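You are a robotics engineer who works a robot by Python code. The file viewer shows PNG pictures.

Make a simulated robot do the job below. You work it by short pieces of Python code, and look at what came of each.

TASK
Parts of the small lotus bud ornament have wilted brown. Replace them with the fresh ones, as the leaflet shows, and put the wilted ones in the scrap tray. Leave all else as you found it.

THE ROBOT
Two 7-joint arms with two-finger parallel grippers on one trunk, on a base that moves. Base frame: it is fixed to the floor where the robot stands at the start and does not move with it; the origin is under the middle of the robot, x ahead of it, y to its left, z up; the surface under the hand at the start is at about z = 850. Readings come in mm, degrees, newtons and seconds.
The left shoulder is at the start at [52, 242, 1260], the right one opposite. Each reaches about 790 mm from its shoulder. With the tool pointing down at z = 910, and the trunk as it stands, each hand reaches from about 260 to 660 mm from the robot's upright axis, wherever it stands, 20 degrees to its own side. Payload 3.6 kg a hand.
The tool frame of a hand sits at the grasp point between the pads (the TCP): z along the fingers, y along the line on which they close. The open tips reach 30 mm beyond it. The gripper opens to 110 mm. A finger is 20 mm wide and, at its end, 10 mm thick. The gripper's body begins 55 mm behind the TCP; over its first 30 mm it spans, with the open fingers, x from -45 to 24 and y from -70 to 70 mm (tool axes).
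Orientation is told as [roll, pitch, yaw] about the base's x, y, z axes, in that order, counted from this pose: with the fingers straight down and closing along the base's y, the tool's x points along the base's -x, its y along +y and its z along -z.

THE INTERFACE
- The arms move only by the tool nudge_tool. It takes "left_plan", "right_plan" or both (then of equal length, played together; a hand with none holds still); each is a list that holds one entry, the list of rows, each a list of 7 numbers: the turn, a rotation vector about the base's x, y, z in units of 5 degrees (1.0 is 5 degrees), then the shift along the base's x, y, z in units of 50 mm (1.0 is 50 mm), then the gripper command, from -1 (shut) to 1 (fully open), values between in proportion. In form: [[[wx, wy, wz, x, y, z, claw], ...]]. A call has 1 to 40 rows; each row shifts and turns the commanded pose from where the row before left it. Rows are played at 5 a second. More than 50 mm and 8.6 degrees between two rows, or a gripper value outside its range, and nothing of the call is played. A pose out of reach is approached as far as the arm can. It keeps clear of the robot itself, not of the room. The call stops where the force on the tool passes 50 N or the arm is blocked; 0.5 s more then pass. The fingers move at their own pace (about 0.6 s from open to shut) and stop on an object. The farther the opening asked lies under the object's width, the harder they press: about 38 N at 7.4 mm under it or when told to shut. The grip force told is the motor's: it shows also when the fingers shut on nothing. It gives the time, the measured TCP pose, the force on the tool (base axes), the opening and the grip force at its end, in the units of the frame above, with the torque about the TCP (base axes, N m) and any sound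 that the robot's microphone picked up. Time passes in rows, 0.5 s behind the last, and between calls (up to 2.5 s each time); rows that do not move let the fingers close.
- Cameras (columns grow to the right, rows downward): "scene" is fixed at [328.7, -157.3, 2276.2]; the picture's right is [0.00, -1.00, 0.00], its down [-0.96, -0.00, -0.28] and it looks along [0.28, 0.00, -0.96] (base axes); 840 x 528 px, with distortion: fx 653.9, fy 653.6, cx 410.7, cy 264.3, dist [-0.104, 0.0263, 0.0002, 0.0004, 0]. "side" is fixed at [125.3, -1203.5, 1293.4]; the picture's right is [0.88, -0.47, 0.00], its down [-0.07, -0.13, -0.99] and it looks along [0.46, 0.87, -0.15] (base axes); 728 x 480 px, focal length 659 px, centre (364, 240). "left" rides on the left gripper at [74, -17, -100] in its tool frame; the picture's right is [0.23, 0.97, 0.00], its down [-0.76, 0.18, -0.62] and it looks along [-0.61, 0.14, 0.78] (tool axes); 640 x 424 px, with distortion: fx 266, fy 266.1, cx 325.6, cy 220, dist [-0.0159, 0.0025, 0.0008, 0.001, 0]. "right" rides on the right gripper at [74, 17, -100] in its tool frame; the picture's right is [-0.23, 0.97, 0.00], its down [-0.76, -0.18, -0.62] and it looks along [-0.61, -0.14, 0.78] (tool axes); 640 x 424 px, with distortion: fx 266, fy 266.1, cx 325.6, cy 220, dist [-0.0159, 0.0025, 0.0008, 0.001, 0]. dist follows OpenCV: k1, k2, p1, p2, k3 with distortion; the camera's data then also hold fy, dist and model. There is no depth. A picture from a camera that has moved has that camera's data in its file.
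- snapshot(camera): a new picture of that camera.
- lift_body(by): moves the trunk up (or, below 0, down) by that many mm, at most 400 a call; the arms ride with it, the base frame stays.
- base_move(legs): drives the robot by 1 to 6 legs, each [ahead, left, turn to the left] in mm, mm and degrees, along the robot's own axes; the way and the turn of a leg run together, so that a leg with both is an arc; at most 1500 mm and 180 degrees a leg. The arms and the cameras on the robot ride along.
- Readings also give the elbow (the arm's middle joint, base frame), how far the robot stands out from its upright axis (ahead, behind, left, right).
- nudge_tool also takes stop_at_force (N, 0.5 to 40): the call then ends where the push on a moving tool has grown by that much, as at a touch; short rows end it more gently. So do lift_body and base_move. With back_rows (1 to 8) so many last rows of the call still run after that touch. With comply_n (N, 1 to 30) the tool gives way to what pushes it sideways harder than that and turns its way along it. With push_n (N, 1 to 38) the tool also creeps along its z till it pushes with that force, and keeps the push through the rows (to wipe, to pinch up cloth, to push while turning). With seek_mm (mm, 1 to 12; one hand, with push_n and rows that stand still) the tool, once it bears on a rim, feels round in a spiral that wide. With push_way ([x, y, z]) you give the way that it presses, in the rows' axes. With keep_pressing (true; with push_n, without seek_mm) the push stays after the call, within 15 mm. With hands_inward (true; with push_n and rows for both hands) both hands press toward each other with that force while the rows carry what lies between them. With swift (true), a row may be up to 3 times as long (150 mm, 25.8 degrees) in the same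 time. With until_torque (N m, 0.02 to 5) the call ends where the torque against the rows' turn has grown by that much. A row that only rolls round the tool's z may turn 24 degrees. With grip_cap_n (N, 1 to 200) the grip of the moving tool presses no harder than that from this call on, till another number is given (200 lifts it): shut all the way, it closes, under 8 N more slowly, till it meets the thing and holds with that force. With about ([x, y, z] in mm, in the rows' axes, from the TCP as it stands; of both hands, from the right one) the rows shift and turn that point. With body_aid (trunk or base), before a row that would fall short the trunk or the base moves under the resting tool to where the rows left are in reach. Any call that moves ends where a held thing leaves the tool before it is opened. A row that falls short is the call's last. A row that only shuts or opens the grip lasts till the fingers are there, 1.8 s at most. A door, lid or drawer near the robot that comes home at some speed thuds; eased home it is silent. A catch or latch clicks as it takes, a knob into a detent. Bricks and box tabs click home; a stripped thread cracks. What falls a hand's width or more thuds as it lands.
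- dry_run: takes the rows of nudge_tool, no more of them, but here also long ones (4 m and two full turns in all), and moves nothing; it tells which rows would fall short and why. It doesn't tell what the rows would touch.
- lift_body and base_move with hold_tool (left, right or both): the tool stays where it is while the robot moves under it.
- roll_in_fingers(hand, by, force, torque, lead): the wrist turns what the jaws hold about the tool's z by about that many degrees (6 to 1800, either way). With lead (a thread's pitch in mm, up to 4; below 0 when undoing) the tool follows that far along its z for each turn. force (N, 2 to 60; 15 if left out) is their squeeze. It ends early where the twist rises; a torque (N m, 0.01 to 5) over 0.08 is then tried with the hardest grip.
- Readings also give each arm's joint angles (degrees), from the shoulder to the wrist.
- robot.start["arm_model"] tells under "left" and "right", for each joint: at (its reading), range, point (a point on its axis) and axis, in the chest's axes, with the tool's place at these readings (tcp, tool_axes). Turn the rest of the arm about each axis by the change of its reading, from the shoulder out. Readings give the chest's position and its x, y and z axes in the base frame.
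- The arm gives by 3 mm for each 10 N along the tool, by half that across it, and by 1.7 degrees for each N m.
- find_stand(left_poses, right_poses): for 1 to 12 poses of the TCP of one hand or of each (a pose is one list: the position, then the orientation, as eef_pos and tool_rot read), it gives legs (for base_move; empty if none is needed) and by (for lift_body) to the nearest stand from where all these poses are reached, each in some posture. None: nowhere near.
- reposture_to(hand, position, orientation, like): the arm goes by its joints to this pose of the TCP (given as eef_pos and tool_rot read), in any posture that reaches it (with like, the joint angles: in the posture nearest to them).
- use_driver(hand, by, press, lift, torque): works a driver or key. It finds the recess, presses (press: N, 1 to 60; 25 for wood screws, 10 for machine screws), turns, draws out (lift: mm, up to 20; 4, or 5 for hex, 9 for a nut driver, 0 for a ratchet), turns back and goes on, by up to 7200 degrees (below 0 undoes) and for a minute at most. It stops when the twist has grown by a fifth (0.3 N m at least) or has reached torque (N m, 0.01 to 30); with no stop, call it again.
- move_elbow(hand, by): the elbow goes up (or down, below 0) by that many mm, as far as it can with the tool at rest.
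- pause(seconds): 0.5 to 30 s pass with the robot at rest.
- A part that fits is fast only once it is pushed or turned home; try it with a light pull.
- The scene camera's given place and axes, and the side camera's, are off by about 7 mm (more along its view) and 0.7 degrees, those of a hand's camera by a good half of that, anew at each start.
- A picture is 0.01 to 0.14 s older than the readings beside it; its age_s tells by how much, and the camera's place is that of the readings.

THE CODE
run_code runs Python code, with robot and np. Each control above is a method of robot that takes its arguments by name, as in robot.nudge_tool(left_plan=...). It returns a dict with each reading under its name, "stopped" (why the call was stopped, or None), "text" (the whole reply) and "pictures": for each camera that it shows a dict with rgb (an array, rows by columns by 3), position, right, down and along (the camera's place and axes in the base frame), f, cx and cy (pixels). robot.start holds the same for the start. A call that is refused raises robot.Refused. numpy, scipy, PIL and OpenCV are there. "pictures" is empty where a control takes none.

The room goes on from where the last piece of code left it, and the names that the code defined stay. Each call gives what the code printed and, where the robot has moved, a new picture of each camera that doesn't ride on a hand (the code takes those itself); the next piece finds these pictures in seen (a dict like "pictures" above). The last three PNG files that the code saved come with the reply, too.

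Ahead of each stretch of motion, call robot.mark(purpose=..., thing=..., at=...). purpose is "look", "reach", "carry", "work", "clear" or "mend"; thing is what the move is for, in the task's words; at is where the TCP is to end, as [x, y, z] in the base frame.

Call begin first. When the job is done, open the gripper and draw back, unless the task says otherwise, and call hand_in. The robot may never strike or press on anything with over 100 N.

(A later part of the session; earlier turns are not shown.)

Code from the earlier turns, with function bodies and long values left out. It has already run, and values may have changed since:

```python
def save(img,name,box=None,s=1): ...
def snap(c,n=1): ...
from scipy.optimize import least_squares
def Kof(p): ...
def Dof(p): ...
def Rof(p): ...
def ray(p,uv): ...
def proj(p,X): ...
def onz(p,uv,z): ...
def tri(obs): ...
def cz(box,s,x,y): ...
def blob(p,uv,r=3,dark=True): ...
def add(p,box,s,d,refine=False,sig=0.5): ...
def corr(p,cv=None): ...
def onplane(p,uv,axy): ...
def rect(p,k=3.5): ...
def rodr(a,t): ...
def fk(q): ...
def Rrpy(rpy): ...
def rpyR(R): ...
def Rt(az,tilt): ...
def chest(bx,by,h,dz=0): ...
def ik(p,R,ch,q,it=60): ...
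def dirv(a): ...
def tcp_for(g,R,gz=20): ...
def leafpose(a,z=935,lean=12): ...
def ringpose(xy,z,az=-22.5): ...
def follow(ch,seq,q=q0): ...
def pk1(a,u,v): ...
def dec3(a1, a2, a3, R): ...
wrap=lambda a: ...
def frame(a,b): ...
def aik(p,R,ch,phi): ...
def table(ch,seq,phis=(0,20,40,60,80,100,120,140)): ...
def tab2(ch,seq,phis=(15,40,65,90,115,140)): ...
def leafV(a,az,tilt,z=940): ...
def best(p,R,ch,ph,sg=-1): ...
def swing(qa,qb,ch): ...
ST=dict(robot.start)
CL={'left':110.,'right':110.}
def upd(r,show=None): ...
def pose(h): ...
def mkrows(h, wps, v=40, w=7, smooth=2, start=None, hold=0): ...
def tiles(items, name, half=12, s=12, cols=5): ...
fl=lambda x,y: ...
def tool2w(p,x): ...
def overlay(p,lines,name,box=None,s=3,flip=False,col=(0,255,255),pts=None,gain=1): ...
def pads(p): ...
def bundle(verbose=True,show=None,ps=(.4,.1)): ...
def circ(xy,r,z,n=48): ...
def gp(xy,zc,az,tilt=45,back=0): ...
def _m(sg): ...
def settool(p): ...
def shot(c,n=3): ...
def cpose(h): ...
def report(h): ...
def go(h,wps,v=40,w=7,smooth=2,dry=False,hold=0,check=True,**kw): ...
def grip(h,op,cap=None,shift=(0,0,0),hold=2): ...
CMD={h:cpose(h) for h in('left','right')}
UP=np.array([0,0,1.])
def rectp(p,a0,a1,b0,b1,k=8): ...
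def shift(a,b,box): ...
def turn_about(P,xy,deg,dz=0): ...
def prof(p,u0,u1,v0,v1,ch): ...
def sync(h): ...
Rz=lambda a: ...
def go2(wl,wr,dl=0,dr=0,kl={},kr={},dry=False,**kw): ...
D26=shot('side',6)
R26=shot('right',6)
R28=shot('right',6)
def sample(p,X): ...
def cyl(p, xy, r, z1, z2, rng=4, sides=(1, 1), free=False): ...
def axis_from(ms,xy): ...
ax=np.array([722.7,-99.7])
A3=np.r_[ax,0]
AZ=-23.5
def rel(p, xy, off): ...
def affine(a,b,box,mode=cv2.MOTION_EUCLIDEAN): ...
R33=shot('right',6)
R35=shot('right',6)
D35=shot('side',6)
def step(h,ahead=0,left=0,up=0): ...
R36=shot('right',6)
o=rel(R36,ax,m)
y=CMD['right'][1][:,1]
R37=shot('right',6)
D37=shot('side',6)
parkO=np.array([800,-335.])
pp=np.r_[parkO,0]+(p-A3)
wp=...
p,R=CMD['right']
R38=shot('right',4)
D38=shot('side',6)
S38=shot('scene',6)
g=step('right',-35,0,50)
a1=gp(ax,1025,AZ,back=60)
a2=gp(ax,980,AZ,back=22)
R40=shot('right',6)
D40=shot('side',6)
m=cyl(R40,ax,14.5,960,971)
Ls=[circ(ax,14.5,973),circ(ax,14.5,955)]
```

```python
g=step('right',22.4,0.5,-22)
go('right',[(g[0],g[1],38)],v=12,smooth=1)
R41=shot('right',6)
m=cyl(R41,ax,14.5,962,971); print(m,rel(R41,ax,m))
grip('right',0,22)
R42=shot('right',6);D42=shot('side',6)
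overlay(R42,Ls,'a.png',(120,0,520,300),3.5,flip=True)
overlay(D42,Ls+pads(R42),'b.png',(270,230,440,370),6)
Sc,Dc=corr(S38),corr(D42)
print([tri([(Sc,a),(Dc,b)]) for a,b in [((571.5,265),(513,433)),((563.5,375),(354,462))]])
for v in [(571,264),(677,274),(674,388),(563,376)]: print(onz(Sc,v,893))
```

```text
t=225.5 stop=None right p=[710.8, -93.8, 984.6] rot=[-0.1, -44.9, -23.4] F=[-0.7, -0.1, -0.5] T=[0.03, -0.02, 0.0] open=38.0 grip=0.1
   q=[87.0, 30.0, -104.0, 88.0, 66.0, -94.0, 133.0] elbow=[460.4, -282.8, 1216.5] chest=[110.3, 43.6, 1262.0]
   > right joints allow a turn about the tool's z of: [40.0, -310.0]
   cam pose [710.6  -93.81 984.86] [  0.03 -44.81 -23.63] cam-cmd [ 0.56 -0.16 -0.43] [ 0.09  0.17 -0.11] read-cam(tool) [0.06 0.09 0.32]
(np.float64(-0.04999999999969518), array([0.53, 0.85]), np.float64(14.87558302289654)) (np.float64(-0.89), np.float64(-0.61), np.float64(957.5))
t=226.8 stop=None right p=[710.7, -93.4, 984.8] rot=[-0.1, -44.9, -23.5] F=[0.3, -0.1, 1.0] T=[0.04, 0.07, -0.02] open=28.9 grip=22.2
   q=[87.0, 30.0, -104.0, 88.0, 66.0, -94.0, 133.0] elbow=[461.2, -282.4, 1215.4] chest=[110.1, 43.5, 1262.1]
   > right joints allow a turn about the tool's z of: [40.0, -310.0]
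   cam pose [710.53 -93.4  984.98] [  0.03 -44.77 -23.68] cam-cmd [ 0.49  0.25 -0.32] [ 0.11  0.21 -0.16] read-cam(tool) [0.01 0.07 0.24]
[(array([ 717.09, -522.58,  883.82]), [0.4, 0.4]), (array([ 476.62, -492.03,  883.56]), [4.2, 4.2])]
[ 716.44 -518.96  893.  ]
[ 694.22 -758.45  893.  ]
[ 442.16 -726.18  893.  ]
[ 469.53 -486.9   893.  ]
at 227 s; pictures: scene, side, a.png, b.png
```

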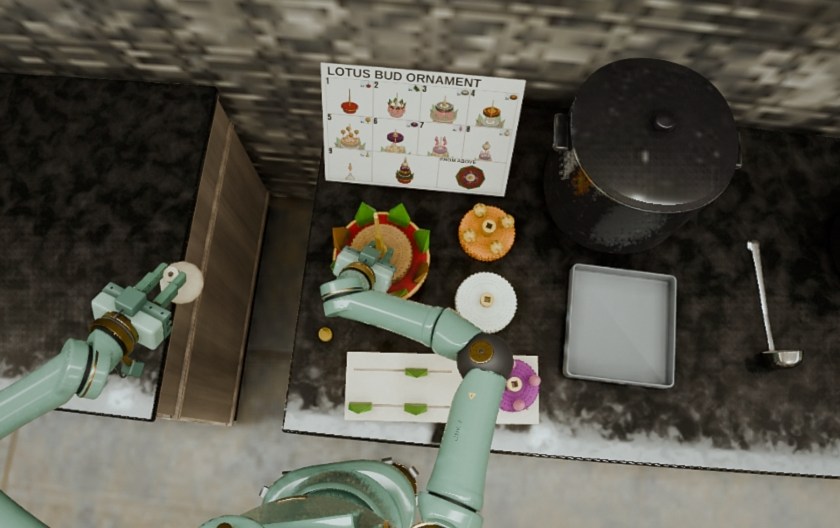

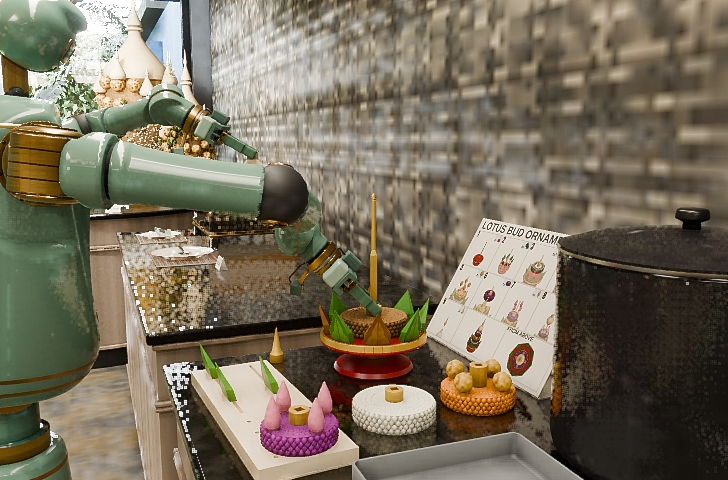

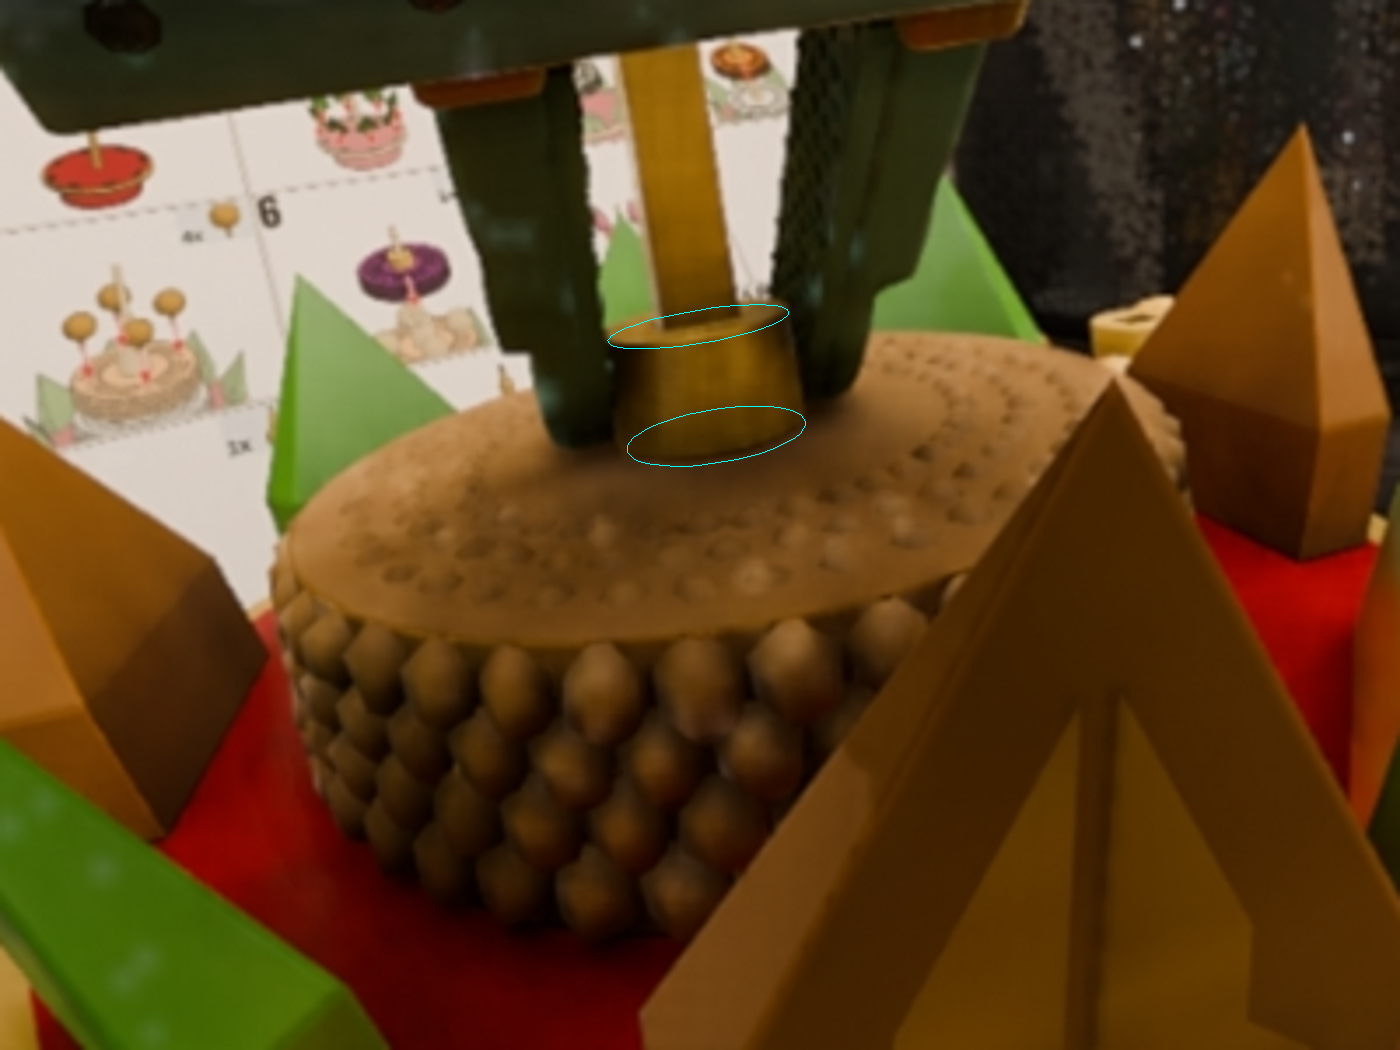

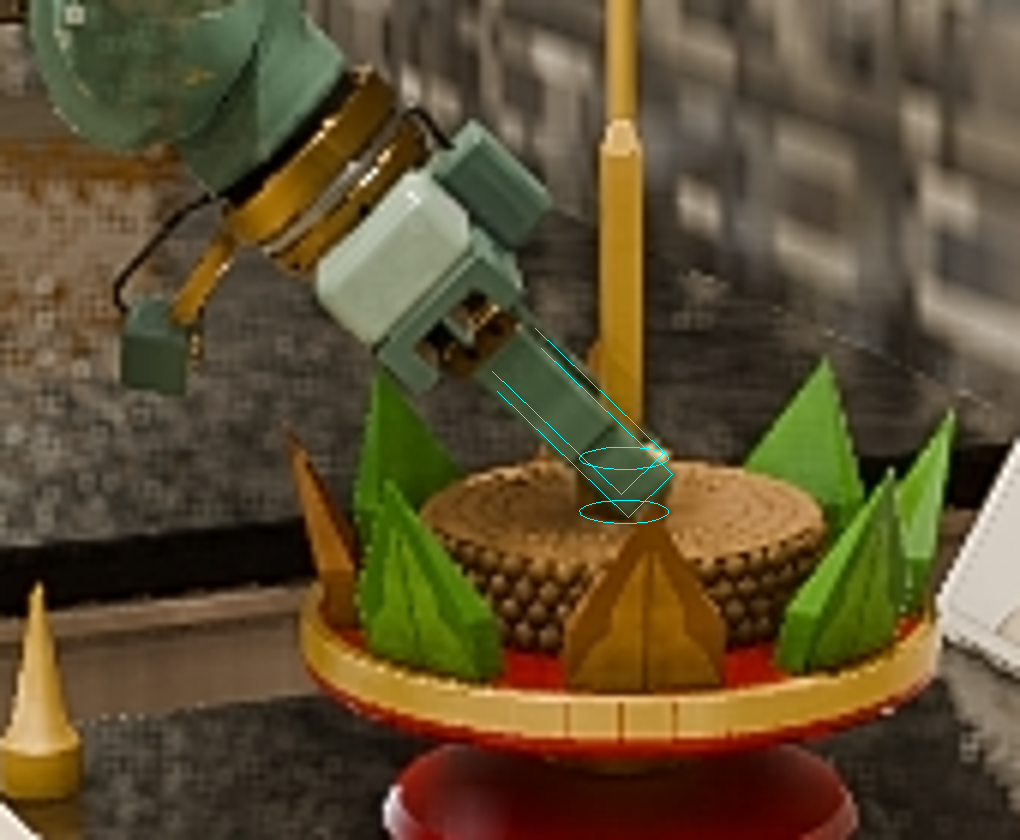

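```python
p,R=CMD['right']; BR0=(p.copy(),R.copy()); BR0m=[cpose('right'),pose('right')]
azT=-42; Rp=Rz(azT-AZ)@R; pp=np.array([608,-655,0.])+Rz(azT-AZ)@(p-A3); pp[2]=853+62
wp=[(p+10*UP,R,0,5),(p+170*UP,R,0,16),(p+298*UP,R,0,22),([660,-240,1265],R,0,36),([600,-530,1070],Rp,0,46),(pp+[0,3,60],Rp,0,40),(pp+5*UP,Rp,0,20)]
robot.mark(purpose='carry',thing='wilted ring',at=pp.tolist())
go('right',wp,smooth=2)
p,R=CMD['right']
go('right',[(p-12*UP,R)],v=1.8,smooth=0,stop_at_force=3)
sync('right')
R43=shot('right',4);D43=shot('side',8);S43=shot('scene',10)
print(shift(D26,D43,(330,345,428,378)))
save(R43['rgb'][::-1,::-1],'a.png',None,2)
save(S43['rgb'],'b.png',(320,190,445,315),9)
save(D43['rgb'],'c.png',(310,275,440,385),9)
```

```text
t=235.1 stop=None right p=[599.1, -644.5, 921.7] rot=[0.2, -44.6, -42.4] F=[-0.1, -0.4, -1.0] T=[0.01, 0.04, 0.0] open=28.9 grip=22.2
   q=[77.0, 81.0, -113.0, 66.0, 51.0, -28.0, 90.0] elbow=[277.5, -484.1, 1225.0] chest=[111.7, 43.5, 1263.5]
   > right joints allow a turn about the tool's z of: [80.0, -270.0]
   cam pose [ 598.28 -644.46  921.88] [  0.23 -44.78 -42.5 ] cam-cmd [0.36 0.78 1.88] [ 0.27  0.05 -0.34] read-cam(tool) [-0.33  0.52  0.57]
t=236.8 stop=stopped in row 6 (right hand): the force on the tool changed by as much as was asked; the commanded pose now lies on the row's line, as far along as the tool got right p=[597.7, -644.6, 914.4] rot=[0.1, -44.7, -42.2] F=[0.6, -0.5, -0.6] T=[0.01, 0.03, -0.03] open=28.9 grip=22.7
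   q=[76.0, 80.0, -112.0, 65.0, 50.0, -27.0, 92.0] elbow=[276.3, -482.5, 1223.6] chest=[111.7, 43.6, 1263.5]
   > right joints allow a turn about the tool's z of: [80.0, -280.0]
   > stopped in row 6 (right hand): the force on the tool changed by as much as was asked; the commanded pose now lies on the row's line, as far along as the tool got
   cam pose [ 597.3  -645.7   914.57] [  0.24 -44.64 -42.41] cam-cmd [0. 0. 0.] [0. 0. 0.] read-cam(tool) [ 0.44  1.08 -0.18]
Traceback (most recent call last):
  File "code62", line 11, in <module>
    print(shift(D26,D43,(330,345,428,378)))
          ~~~~~^^^^^^^^^^^^^^^^^^^^^^^^^^^
  File "code24", line 16, in shift
    M=np.eye(2,3,dtype=np.float32); cc,M=cv2.findTransformECC(A,B,M,cv2.MOTION_TRANSLATION,(3,100,1e-6),None,3); return M[:,2],round(cc,3)
                                         ~~~~~~~~~~~~~~~~~~~~^^^^^^^^^^^^^^^^^^^^^^^^^^^^^^^^^^^^^^^^^^^^^^^^^^
cv2.error: OpenCV(4.12.0) /io/opencv/modules/video/src/ecc.cpp:589: error: (-7:Iterations do not converge) The algorithm stopped before its convergence. The correlation is going to be minimized. Images may be uncorrelated or non-overlapped in function 'findTransformECC'
at 237 s; pictures: scene, side
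```

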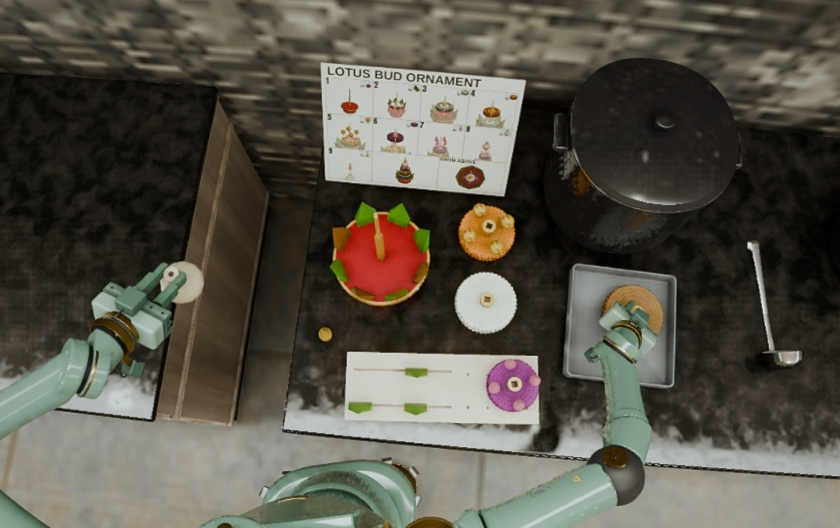

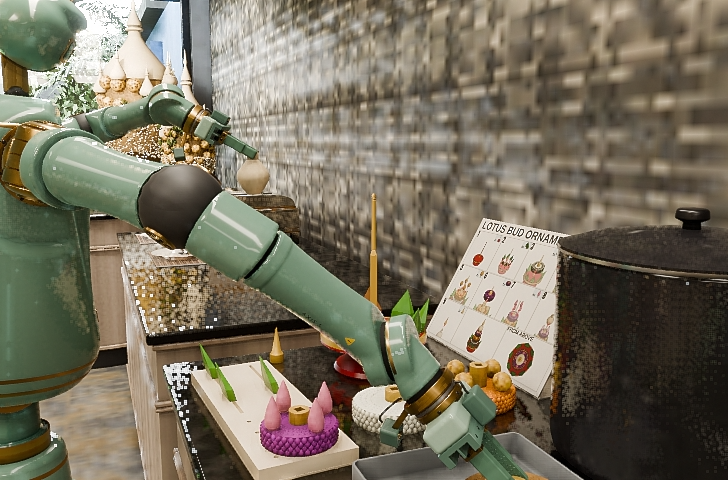

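```python
def unflip(box,s,x,y):
    W=int((box[2]-box[0])*s);H=int((box[3]-box[1])*s); return cz(box,s,W-1-x,H-1-y)
bx_=(120,0,520,300)
# vertex code: level b/s/t, radial i/o, side +1/-1 (tangential, anticlockwise positive); k = leaf index, azimuth = yaw+45k
LO=[]
for p,d in [(R40,{(6,'t',0,0):(1215,247),(6,'s','i',-1):(1212,514),(6,'s','o',-1):(1272,510),(6,'b','i',-1):(1201,627),(6,'s','i',1):(1067,456),
   (5,'s','i',-1):(1236,779),(5,'s','o',-1):(1357,800),(5,'b','i',-1):(1196,909),(5,'b','o',-1):(1309,941),
   (2,'t',0,0):(43,472),(2,'s','i',1):(178,765),(2,'s','i',-1):(275,622),(2,'b','i',-1):(318,702),(4,'t',0,0):(923,637),(4,'s','o',1):(1189,975),(1,'t',0,0):(337,354),(7,'t',0,0):(925,280)}),
  (R42,{(6,'t',0,0):(1302,123),(6,'s','i',-1):(1319,426),(6,'s','o',-1):(1388,413),(6,'b','i',-1):(1301,561),(6,'b','o',-1):(1368,545),(6,'s','i',1):(1129,375),
   (2,'s','i',1):(80,706),(2,'s','i',-1):(215,558),(2,'b','i',-1):(267,657),(2,'b','i',1):(165,836),(4,'t',0,0):(1115,377),(1,'t',0,0):(298,273)})]:
    for k,v in d.items(): LO.append((p,k,unflip(bx_,3.5,*v),0.7))
for k,v in {(6,'t',0,0):(652,505),(6,'b','o',-1):(567,690),(6,'b','o',1):(724,688),(6,'s','o',-1):(566,628),(6,'s','o',1):(725,625),(4,'t',0,0):(288,426),(3,'t',0,0):(380,368),(5,'t',0,0):(388,480),(7,'t',0,0):(892,468),(0,'t',0,0):(952,408),(1,'t',0,0):(826,358)}.items():
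    LO.append((D40,k,cz((270,230),6,*v),0.5))
def lvert(P,lev,ro,sd):
    zp,ri0,ro0,w0,h1,ri1,ro1,w1,rt,ht=P
    if lev=='t': return np.array([rt,0,zp+ht])
    if lev=='b': return np.array([ri0 if ro=='i' else ro0,sd*w0,zp])
    return np.array([ri1 if ro=='i' else ro1,sd*w1,zp+h1])
def fL(x):
    r=[]
    for p,(k,lev,ro,sd),uv,sg in LO:
        X=np.r_[x[:2],0]+Rz(x[2]+45*k)@lvert(x[3:13],lev,ro,sd)
        if p is R40: X=X+x[13:16]
        if p is R42: X=X+x[16:19]
        r.append((proj(corr(p),X)[0]-uv)/sg)
    r.append(x[13:19]/0.6); r.append((x[:2]-ax)/0.4)
    return np.concatenate(r)
s=least_squares(fL,np.r_[ax,-23.5,923,84,96,23,18,86,98,23,110,62,np.zeros(6)],loss='soft_l1')
print(s.x); LP=s.x[3:13].copy(); YAW=s.x[2]
for o,e in zip(LO,s.fun[:2*len(LO)].reshape(-1,2)):
    if np.linalg.norm(e)>2: print(o[0]['cam'],o[1],e*o[3])
def leaflines(T,P=None):
    P=LP if P is None else P
    f=lambda *a: T(lvert(P,*a))
    L=[[f(l,'i',1),f(l,'o',1),f(l,'o',-1),f(l,'i',-1),f(l,'i',1)] for l in 'bs']
    for ro in 'io':
        for sd in(1,-1): L.append([f('b',ro,sd),f('s',ro,sd),f('t',0,0)])
    return [np.array(l) for l in L]
def Tk(k): return lambda v: A3+Rz(YAW+45*k)@v
LL=sum([leaflines(Tk(k)) for k in range(8)],[])
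overlay(R40,sum([leaflines(Tk(k)) for k in (1,2,3,4,5,6,7)],[]),'a.png',(60,0,580,260),2.8,flip=True)
overlay(S43,LL+[circ(ax,105,923)],'b.png',(320,190,445,315),9)
overlay(R26,LL,'c.png',(280,0,560,200),5,flip=True)
```

```text
[722.09 -99.39 -23.92 924.29  82.55  93.86  23.64  19.49  87.84  99.09  23.78 109.47  63.36  -0.11   0.19   0.02  -0.53   0.26   0.39]
right (6, 's', 'i', -1) [-2.19 -1.86]
right (6, 's', 'i', 1) [-0.67  2.76]
right (5, 's', 'i', -1) [0.24 1.47]
right (2, 's', 'i', 1) [-2.22  0.17]
right (7, 't', 0, 0) [4.65 9.05]
right (6, 's', 'i', -1) [-1.48 -0.45]
right (6, 'b', 'o', -1) [0.65 1.35]
right (6, 's', 'i', 1) [0.51 2.52]
right (2, 's', 'i', 1) [-1.18 -0.9 ]
side (6, 's', 'o', -1) [0.51 1.07]
side (4, 't', 0, 0) [-0.54 -0.94]
at 237 s; pictures: a.png, b.png, c.png
```

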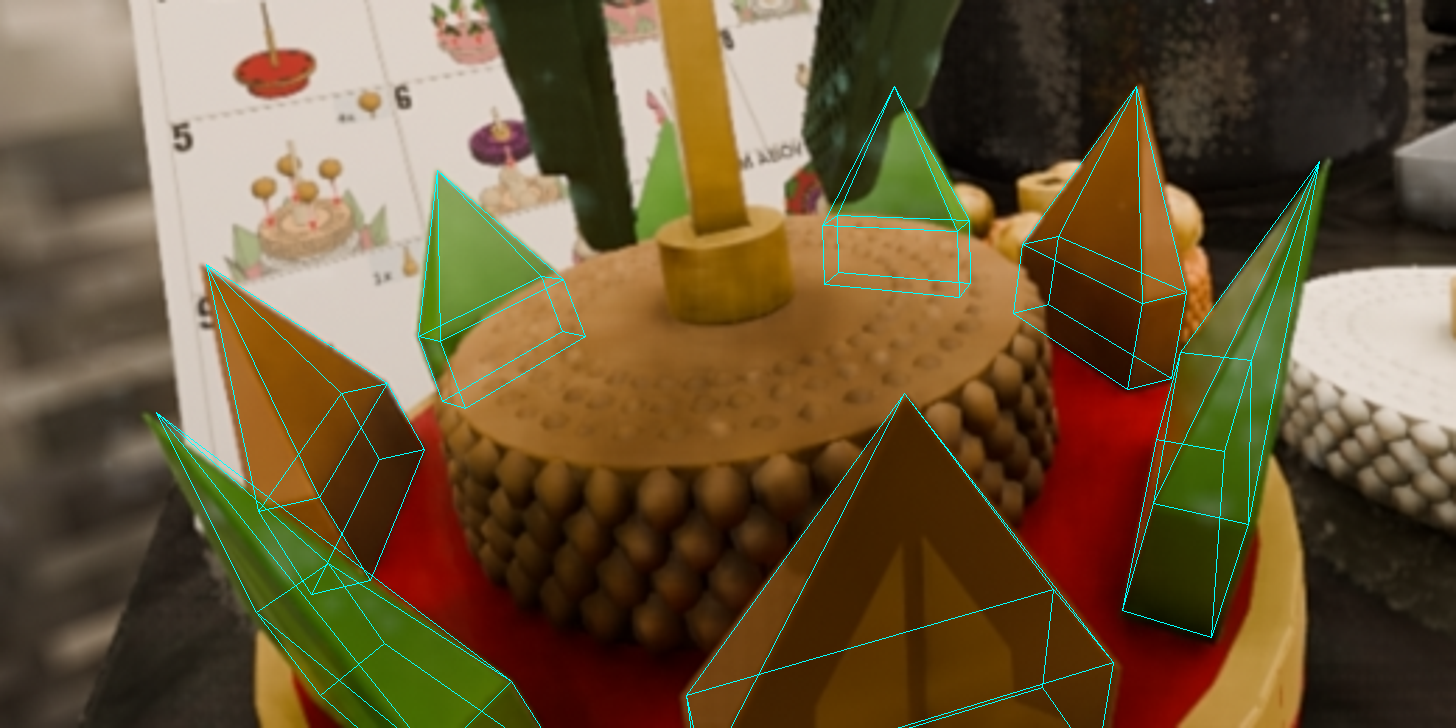

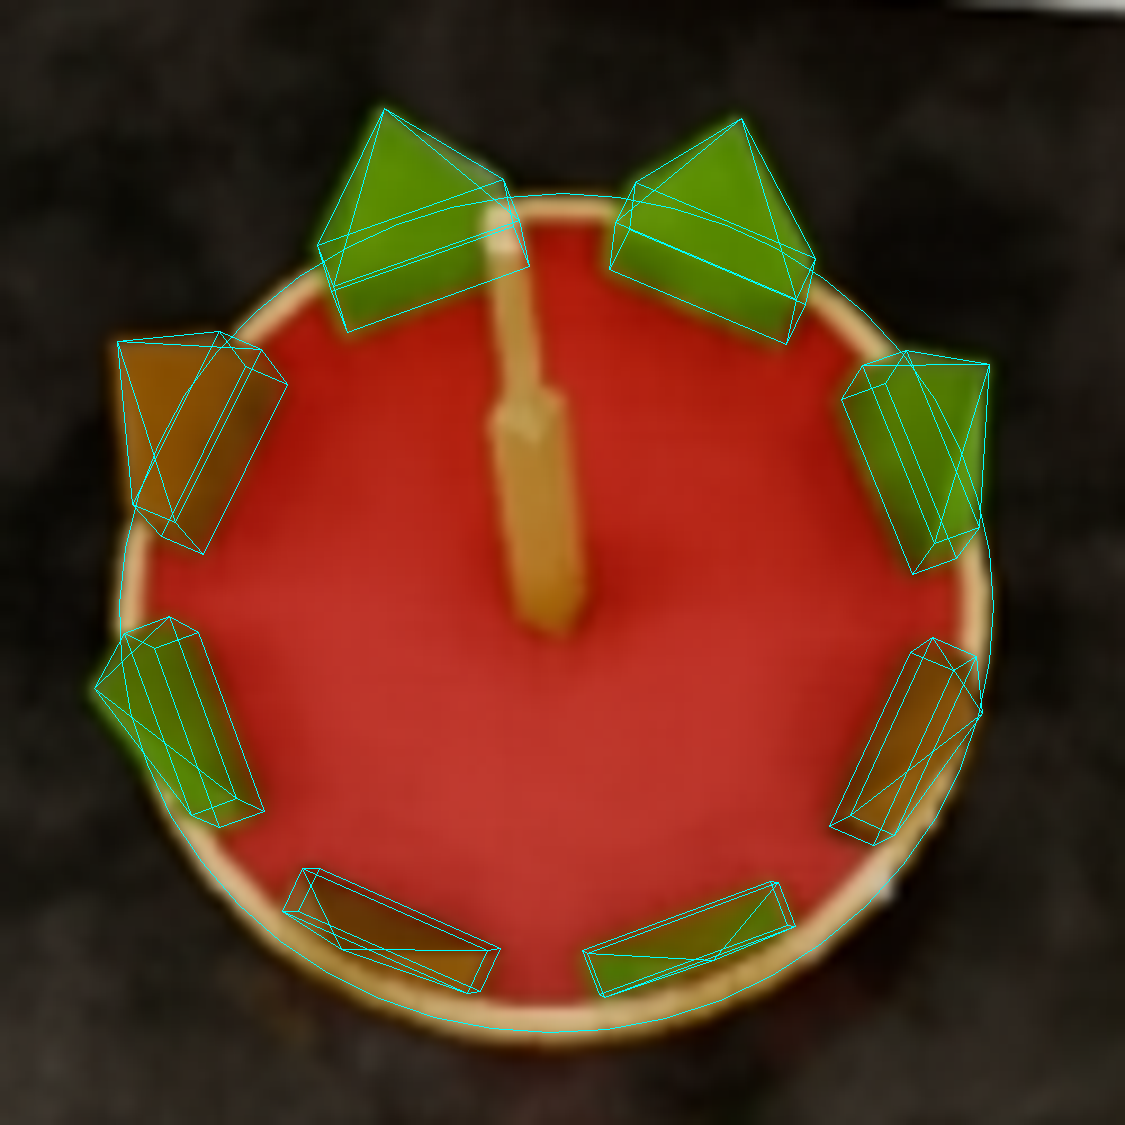

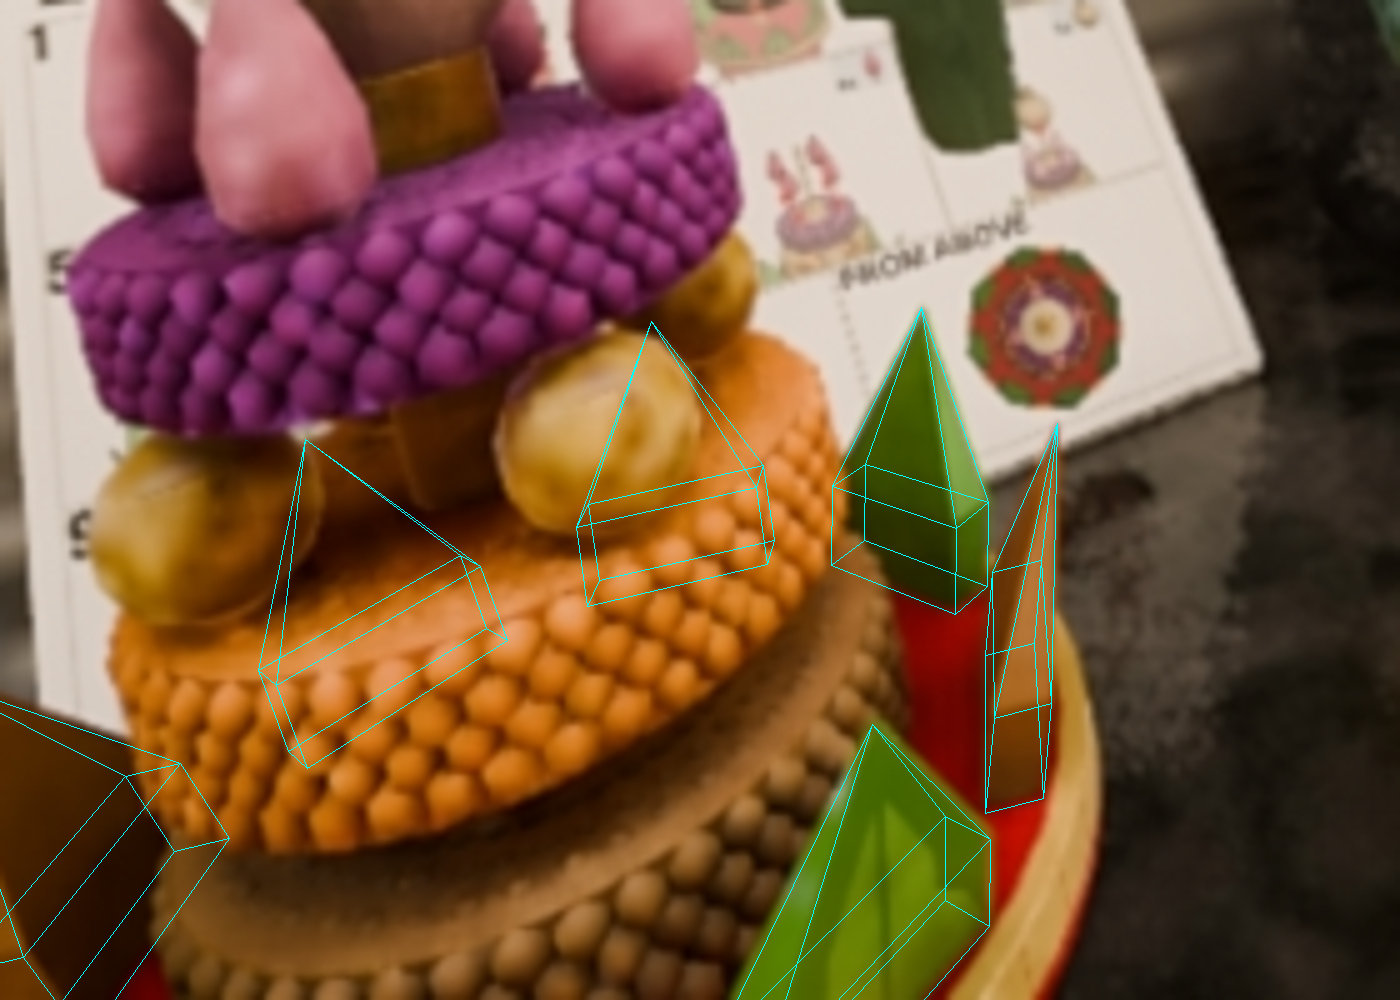

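```python
save(np.hstack([rectp(p,0.27,0.5,0.09,0.40,5) for p in (R37,R35,R28)]),'a.png')
save(R33['rgb'][::-1,::-1],'b.png',(0,220,240,424),6)
save(np.vstack([rectp(R38,0.4,0.52,0.09,0.2,10),rectp(R35,0.4,0.52,0.09,0.2,10)]),'c.png')
```

```text
at 237 s; pictures: a.png, b.png, c.png
```

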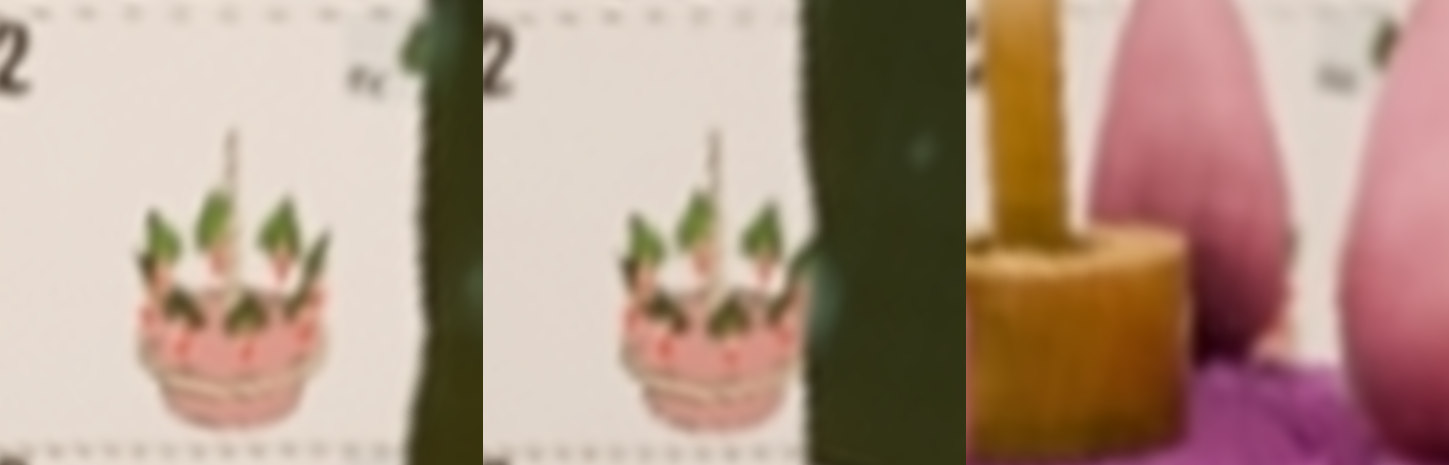

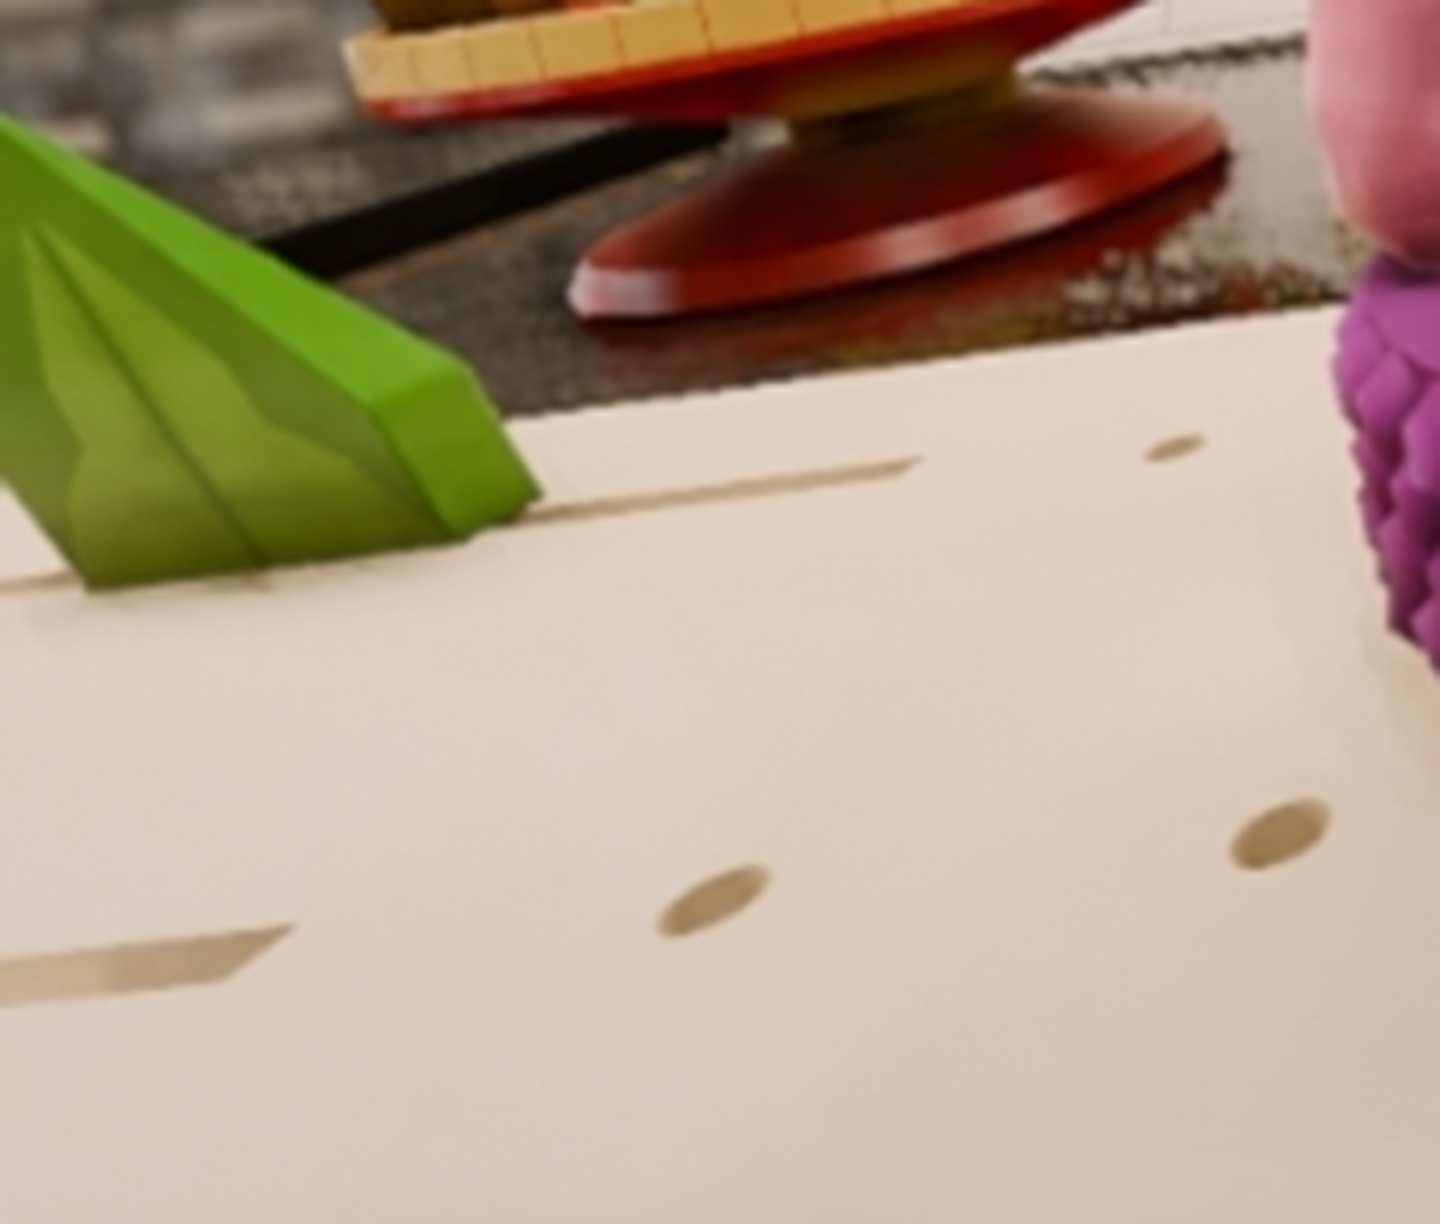

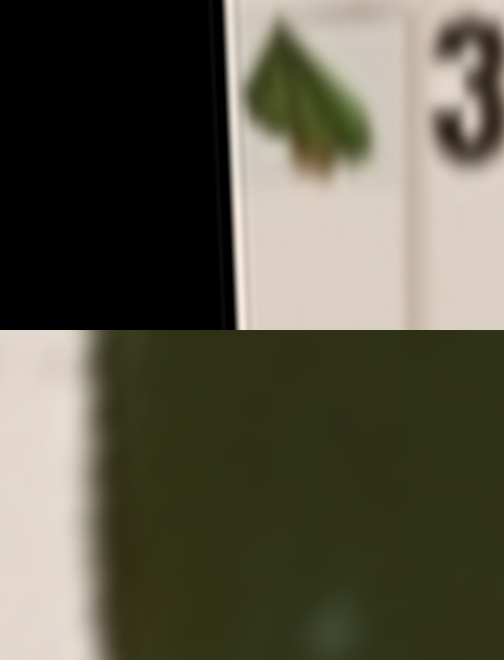

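```python
import inspect
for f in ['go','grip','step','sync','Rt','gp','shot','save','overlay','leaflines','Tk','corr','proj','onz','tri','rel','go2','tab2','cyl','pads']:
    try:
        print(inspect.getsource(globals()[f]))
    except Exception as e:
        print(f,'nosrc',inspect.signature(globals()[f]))
print(LP, YAW, ax, CMD, CL)
S=robot.snapshot('scene'); print(S.keys())
```

```text
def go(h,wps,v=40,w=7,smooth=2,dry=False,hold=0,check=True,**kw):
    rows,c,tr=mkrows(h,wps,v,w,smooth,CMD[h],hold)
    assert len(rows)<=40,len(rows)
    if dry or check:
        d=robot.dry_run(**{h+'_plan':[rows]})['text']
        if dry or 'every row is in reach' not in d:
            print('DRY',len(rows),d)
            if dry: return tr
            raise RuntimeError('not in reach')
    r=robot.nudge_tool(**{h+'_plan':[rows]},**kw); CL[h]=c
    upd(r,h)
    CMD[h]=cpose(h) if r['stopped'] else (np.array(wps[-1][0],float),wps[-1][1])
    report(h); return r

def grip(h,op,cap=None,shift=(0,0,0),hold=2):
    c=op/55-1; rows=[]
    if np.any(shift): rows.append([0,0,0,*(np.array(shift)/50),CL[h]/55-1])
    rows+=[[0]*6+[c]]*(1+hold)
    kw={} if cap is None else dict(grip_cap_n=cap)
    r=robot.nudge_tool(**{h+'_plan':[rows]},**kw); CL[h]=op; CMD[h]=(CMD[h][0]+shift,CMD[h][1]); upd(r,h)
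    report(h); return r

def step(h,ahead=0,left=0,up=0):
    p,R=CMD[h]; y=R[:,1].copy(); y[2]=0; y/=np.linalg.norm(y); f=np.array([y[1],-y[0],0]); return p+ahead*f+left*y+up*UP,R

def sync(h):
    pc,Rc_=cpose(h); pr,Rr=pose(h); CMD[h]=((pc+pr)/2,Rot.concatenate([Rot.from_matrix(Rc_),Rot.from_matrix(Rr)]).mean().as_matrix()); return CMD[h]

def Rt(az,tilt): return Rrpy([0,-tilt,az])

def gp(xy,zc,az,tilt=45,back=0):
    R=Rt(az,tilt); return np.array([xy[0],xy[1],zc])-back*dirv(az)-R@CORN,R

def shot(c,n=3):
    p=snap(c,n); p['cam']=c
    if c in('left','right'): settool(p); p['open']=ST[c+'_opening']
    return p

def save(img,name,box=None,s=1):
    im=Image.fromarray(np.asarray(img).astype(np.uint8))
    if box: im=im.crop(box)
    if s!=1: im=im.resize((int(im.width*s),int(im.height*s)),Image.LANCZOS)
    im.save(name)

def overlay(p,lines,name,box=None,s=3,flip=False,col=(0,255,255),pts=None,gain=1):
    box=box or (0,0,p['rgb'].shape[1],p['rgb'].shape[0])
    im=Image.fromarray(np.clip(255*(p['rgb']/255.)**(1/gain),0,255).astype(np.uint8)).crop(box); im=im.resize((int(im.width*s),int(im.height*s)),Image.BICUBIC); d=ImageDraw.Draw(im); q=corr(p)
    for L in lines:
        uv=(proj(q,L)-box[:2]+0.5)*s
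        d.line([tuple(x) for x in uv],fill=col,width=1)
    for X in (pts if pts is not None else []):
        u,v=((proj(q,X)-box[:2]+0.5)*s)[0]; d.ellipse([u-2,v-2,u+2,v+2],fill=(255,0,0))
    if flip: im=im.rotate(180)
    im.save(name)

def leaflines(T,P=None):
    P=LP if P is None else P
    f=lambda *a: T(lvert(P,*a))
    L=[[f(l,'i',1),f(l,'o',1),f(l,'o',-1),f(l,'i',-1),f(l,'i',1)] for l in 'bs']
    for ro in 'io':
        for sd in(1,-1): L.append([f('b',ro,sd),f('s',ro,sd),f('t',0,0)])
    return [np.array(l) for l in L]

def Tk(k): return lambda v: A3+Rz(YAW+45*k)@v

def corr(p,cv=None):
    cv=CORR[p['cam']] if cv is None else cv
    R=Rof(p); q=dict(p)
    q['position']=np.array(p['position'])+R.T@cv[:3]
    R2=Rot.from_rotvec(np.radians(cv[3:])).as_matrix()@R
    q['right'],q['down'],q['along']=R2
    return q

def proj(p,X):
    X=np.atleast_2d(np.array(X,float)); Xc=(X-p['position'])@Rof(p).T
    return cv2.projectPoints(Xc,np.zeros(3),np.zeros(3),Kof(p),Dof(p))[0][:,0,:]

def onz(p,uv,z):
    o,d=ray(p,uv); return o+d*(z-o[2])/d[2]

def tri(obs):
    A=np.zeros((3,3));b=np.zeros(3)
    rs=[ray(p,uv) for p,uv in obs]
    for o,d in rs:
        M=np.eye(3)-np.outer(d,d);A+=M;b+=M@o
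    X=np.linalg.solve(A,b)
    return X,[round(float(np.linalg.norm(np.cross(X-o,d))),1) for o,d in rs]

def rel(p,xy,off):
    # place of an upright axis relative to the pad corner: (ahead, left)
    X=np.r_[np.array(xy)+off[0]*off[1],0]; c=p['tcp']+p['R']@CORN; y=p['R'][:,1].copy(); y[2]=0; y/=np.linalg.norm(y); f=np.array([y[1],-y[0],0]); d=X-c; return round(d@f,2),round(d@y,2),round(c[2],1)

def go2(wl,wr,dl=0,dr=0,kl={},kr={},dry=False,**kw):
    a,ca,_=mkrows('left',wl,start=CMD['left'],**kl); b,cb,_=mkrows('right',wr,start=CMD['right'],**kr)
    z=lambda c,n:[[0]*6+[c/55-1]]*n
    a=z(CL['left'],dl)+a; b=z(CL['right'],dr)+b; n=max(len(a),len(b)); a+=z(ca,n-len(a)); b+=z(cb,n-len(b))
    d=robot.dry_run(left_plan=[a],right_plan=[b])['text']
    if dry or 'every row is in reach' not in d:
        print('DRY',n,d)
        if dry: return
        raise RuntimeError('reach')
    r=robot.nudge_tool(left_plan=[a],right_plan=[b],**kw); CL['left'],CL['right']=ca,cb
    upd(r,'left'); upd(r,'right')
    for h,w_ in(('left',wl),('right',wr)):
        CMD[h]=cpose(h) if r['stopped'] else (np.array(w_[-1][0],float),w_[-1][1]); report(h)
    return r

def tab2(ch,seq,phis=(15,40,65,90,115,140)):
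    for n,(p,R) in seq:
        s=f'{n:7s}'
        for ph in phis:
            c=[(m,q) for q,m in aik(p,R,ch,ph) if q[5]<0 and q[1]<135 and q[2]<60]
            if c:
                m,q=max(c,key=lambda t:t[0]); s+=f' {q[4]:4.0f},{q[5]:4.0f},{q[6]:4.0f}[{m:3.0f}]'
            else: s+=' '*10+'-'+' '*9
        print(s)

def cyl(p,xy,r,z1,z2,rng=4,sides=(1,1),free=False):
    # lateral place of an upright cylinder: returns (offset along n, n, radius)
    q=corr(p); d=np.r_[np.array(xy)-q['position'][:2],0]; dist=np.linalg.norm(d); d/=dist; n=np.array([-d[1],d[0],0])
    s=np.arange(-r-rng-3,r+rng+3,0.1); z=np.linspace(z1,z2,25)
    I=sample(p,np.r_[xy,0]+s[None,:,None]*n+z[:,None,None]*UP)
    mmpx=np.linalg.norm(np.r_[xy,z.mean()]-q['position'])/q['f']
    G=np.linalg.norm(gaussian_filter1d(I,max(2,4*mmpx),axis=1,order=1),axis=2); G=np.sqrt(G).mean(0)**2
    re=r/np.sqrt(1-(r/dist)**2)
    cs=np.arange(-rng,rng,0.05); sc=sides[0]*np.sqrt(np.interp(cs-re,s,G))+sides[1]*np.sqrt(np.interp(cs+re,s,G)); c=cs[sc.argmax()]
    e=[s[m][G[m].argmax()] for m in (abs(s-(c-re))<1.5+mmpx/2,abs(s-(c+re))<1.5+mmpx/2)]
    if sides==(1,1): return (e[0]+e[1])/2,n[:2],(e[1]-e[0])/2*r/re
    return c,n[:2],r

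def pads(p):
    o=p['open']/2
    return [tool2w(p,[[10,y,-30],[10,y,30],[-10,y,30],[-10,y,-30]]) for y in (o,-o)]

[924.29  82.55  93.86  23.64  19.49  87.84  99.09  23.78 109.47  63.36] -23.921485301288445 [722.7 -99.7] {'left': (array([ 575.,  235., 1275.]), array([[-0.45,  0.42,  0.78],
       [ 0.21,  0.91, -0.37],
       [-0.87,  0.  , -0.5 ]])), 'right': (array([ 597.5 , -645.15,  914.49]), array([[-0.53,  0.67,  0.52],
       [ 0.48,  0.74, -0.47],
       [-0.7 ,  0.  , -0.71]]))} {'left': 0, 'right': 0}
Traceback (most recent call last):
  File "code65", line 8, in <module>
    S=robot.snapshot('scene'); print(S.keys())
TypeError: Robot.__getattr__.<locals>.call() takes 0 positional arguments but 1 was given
at 237 s; pictures: none, as the robot has not moved
```

```python
S60=shot('scene'); D60=shot('side'); R60=shot('right')
save(S60['rgb'],'a.png',s=2); save(D60['rgb'],'b.png',s=2); save(R60['rgb'],'c.png',s=2)
print(ST['text'] if 'text' in ST else ST)
```

```text
time: 236.8
left_eef_pos: [573.0, 233.7, 1277.1]
left_tool_rot: [0.0, -60.0, -24.8]
left_force: [-0.7, -0.5, -2.4]
left_wrist_torque: [0.03, 0.04, 0.01]
left_opening: 24.4
left_grasp_force: 18.5
left_joint angles: [108.6, 52.1, -83.9, 121.3, -132.4, 63.4, -148.5]
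left_elbow: [268.8, 542.5, 1317.1]
right_eef_pos: [597.7, -644.6, 914.4]
right_tool_rot: [0.1, -44.7, -42.2]
right_force: [0.6, -0.5, -0.6]
right_wrist_torque: [0.01, 0.03, -0.03]
right_opening: 28.9
right_grasp_force: 22.7
right_joint angles: [75.7, 79.7, -112.5, 65.1, 49.7, -27.0, 91.5]
right_elbow: [276.3, -482.5, 1223.6]
right joints allow a turn about the tool's z of: [80.0, -280.0]
trunk travel left (down, up): [-377.0, 386.0]
robot x, y, heading: [81.5, 41.2, 8.0]
stands out: [554.0, 306.0, 535.0, 788.0]
chest position: [111.7, 43.6, 1263.5]
chest axes: [[0.9863, 0.1398, -0.0882], [-0.1403, 0.9901, 0.0001], [0.0873, 0.0123, 0.9961]]
stopped in row 6 (right hand): the force on the tool changed by as much as was asked; the commanded pose now lies on the row's line, as far along as the tool got
at 237 s; pictures: a.png, b.png, c.png
```

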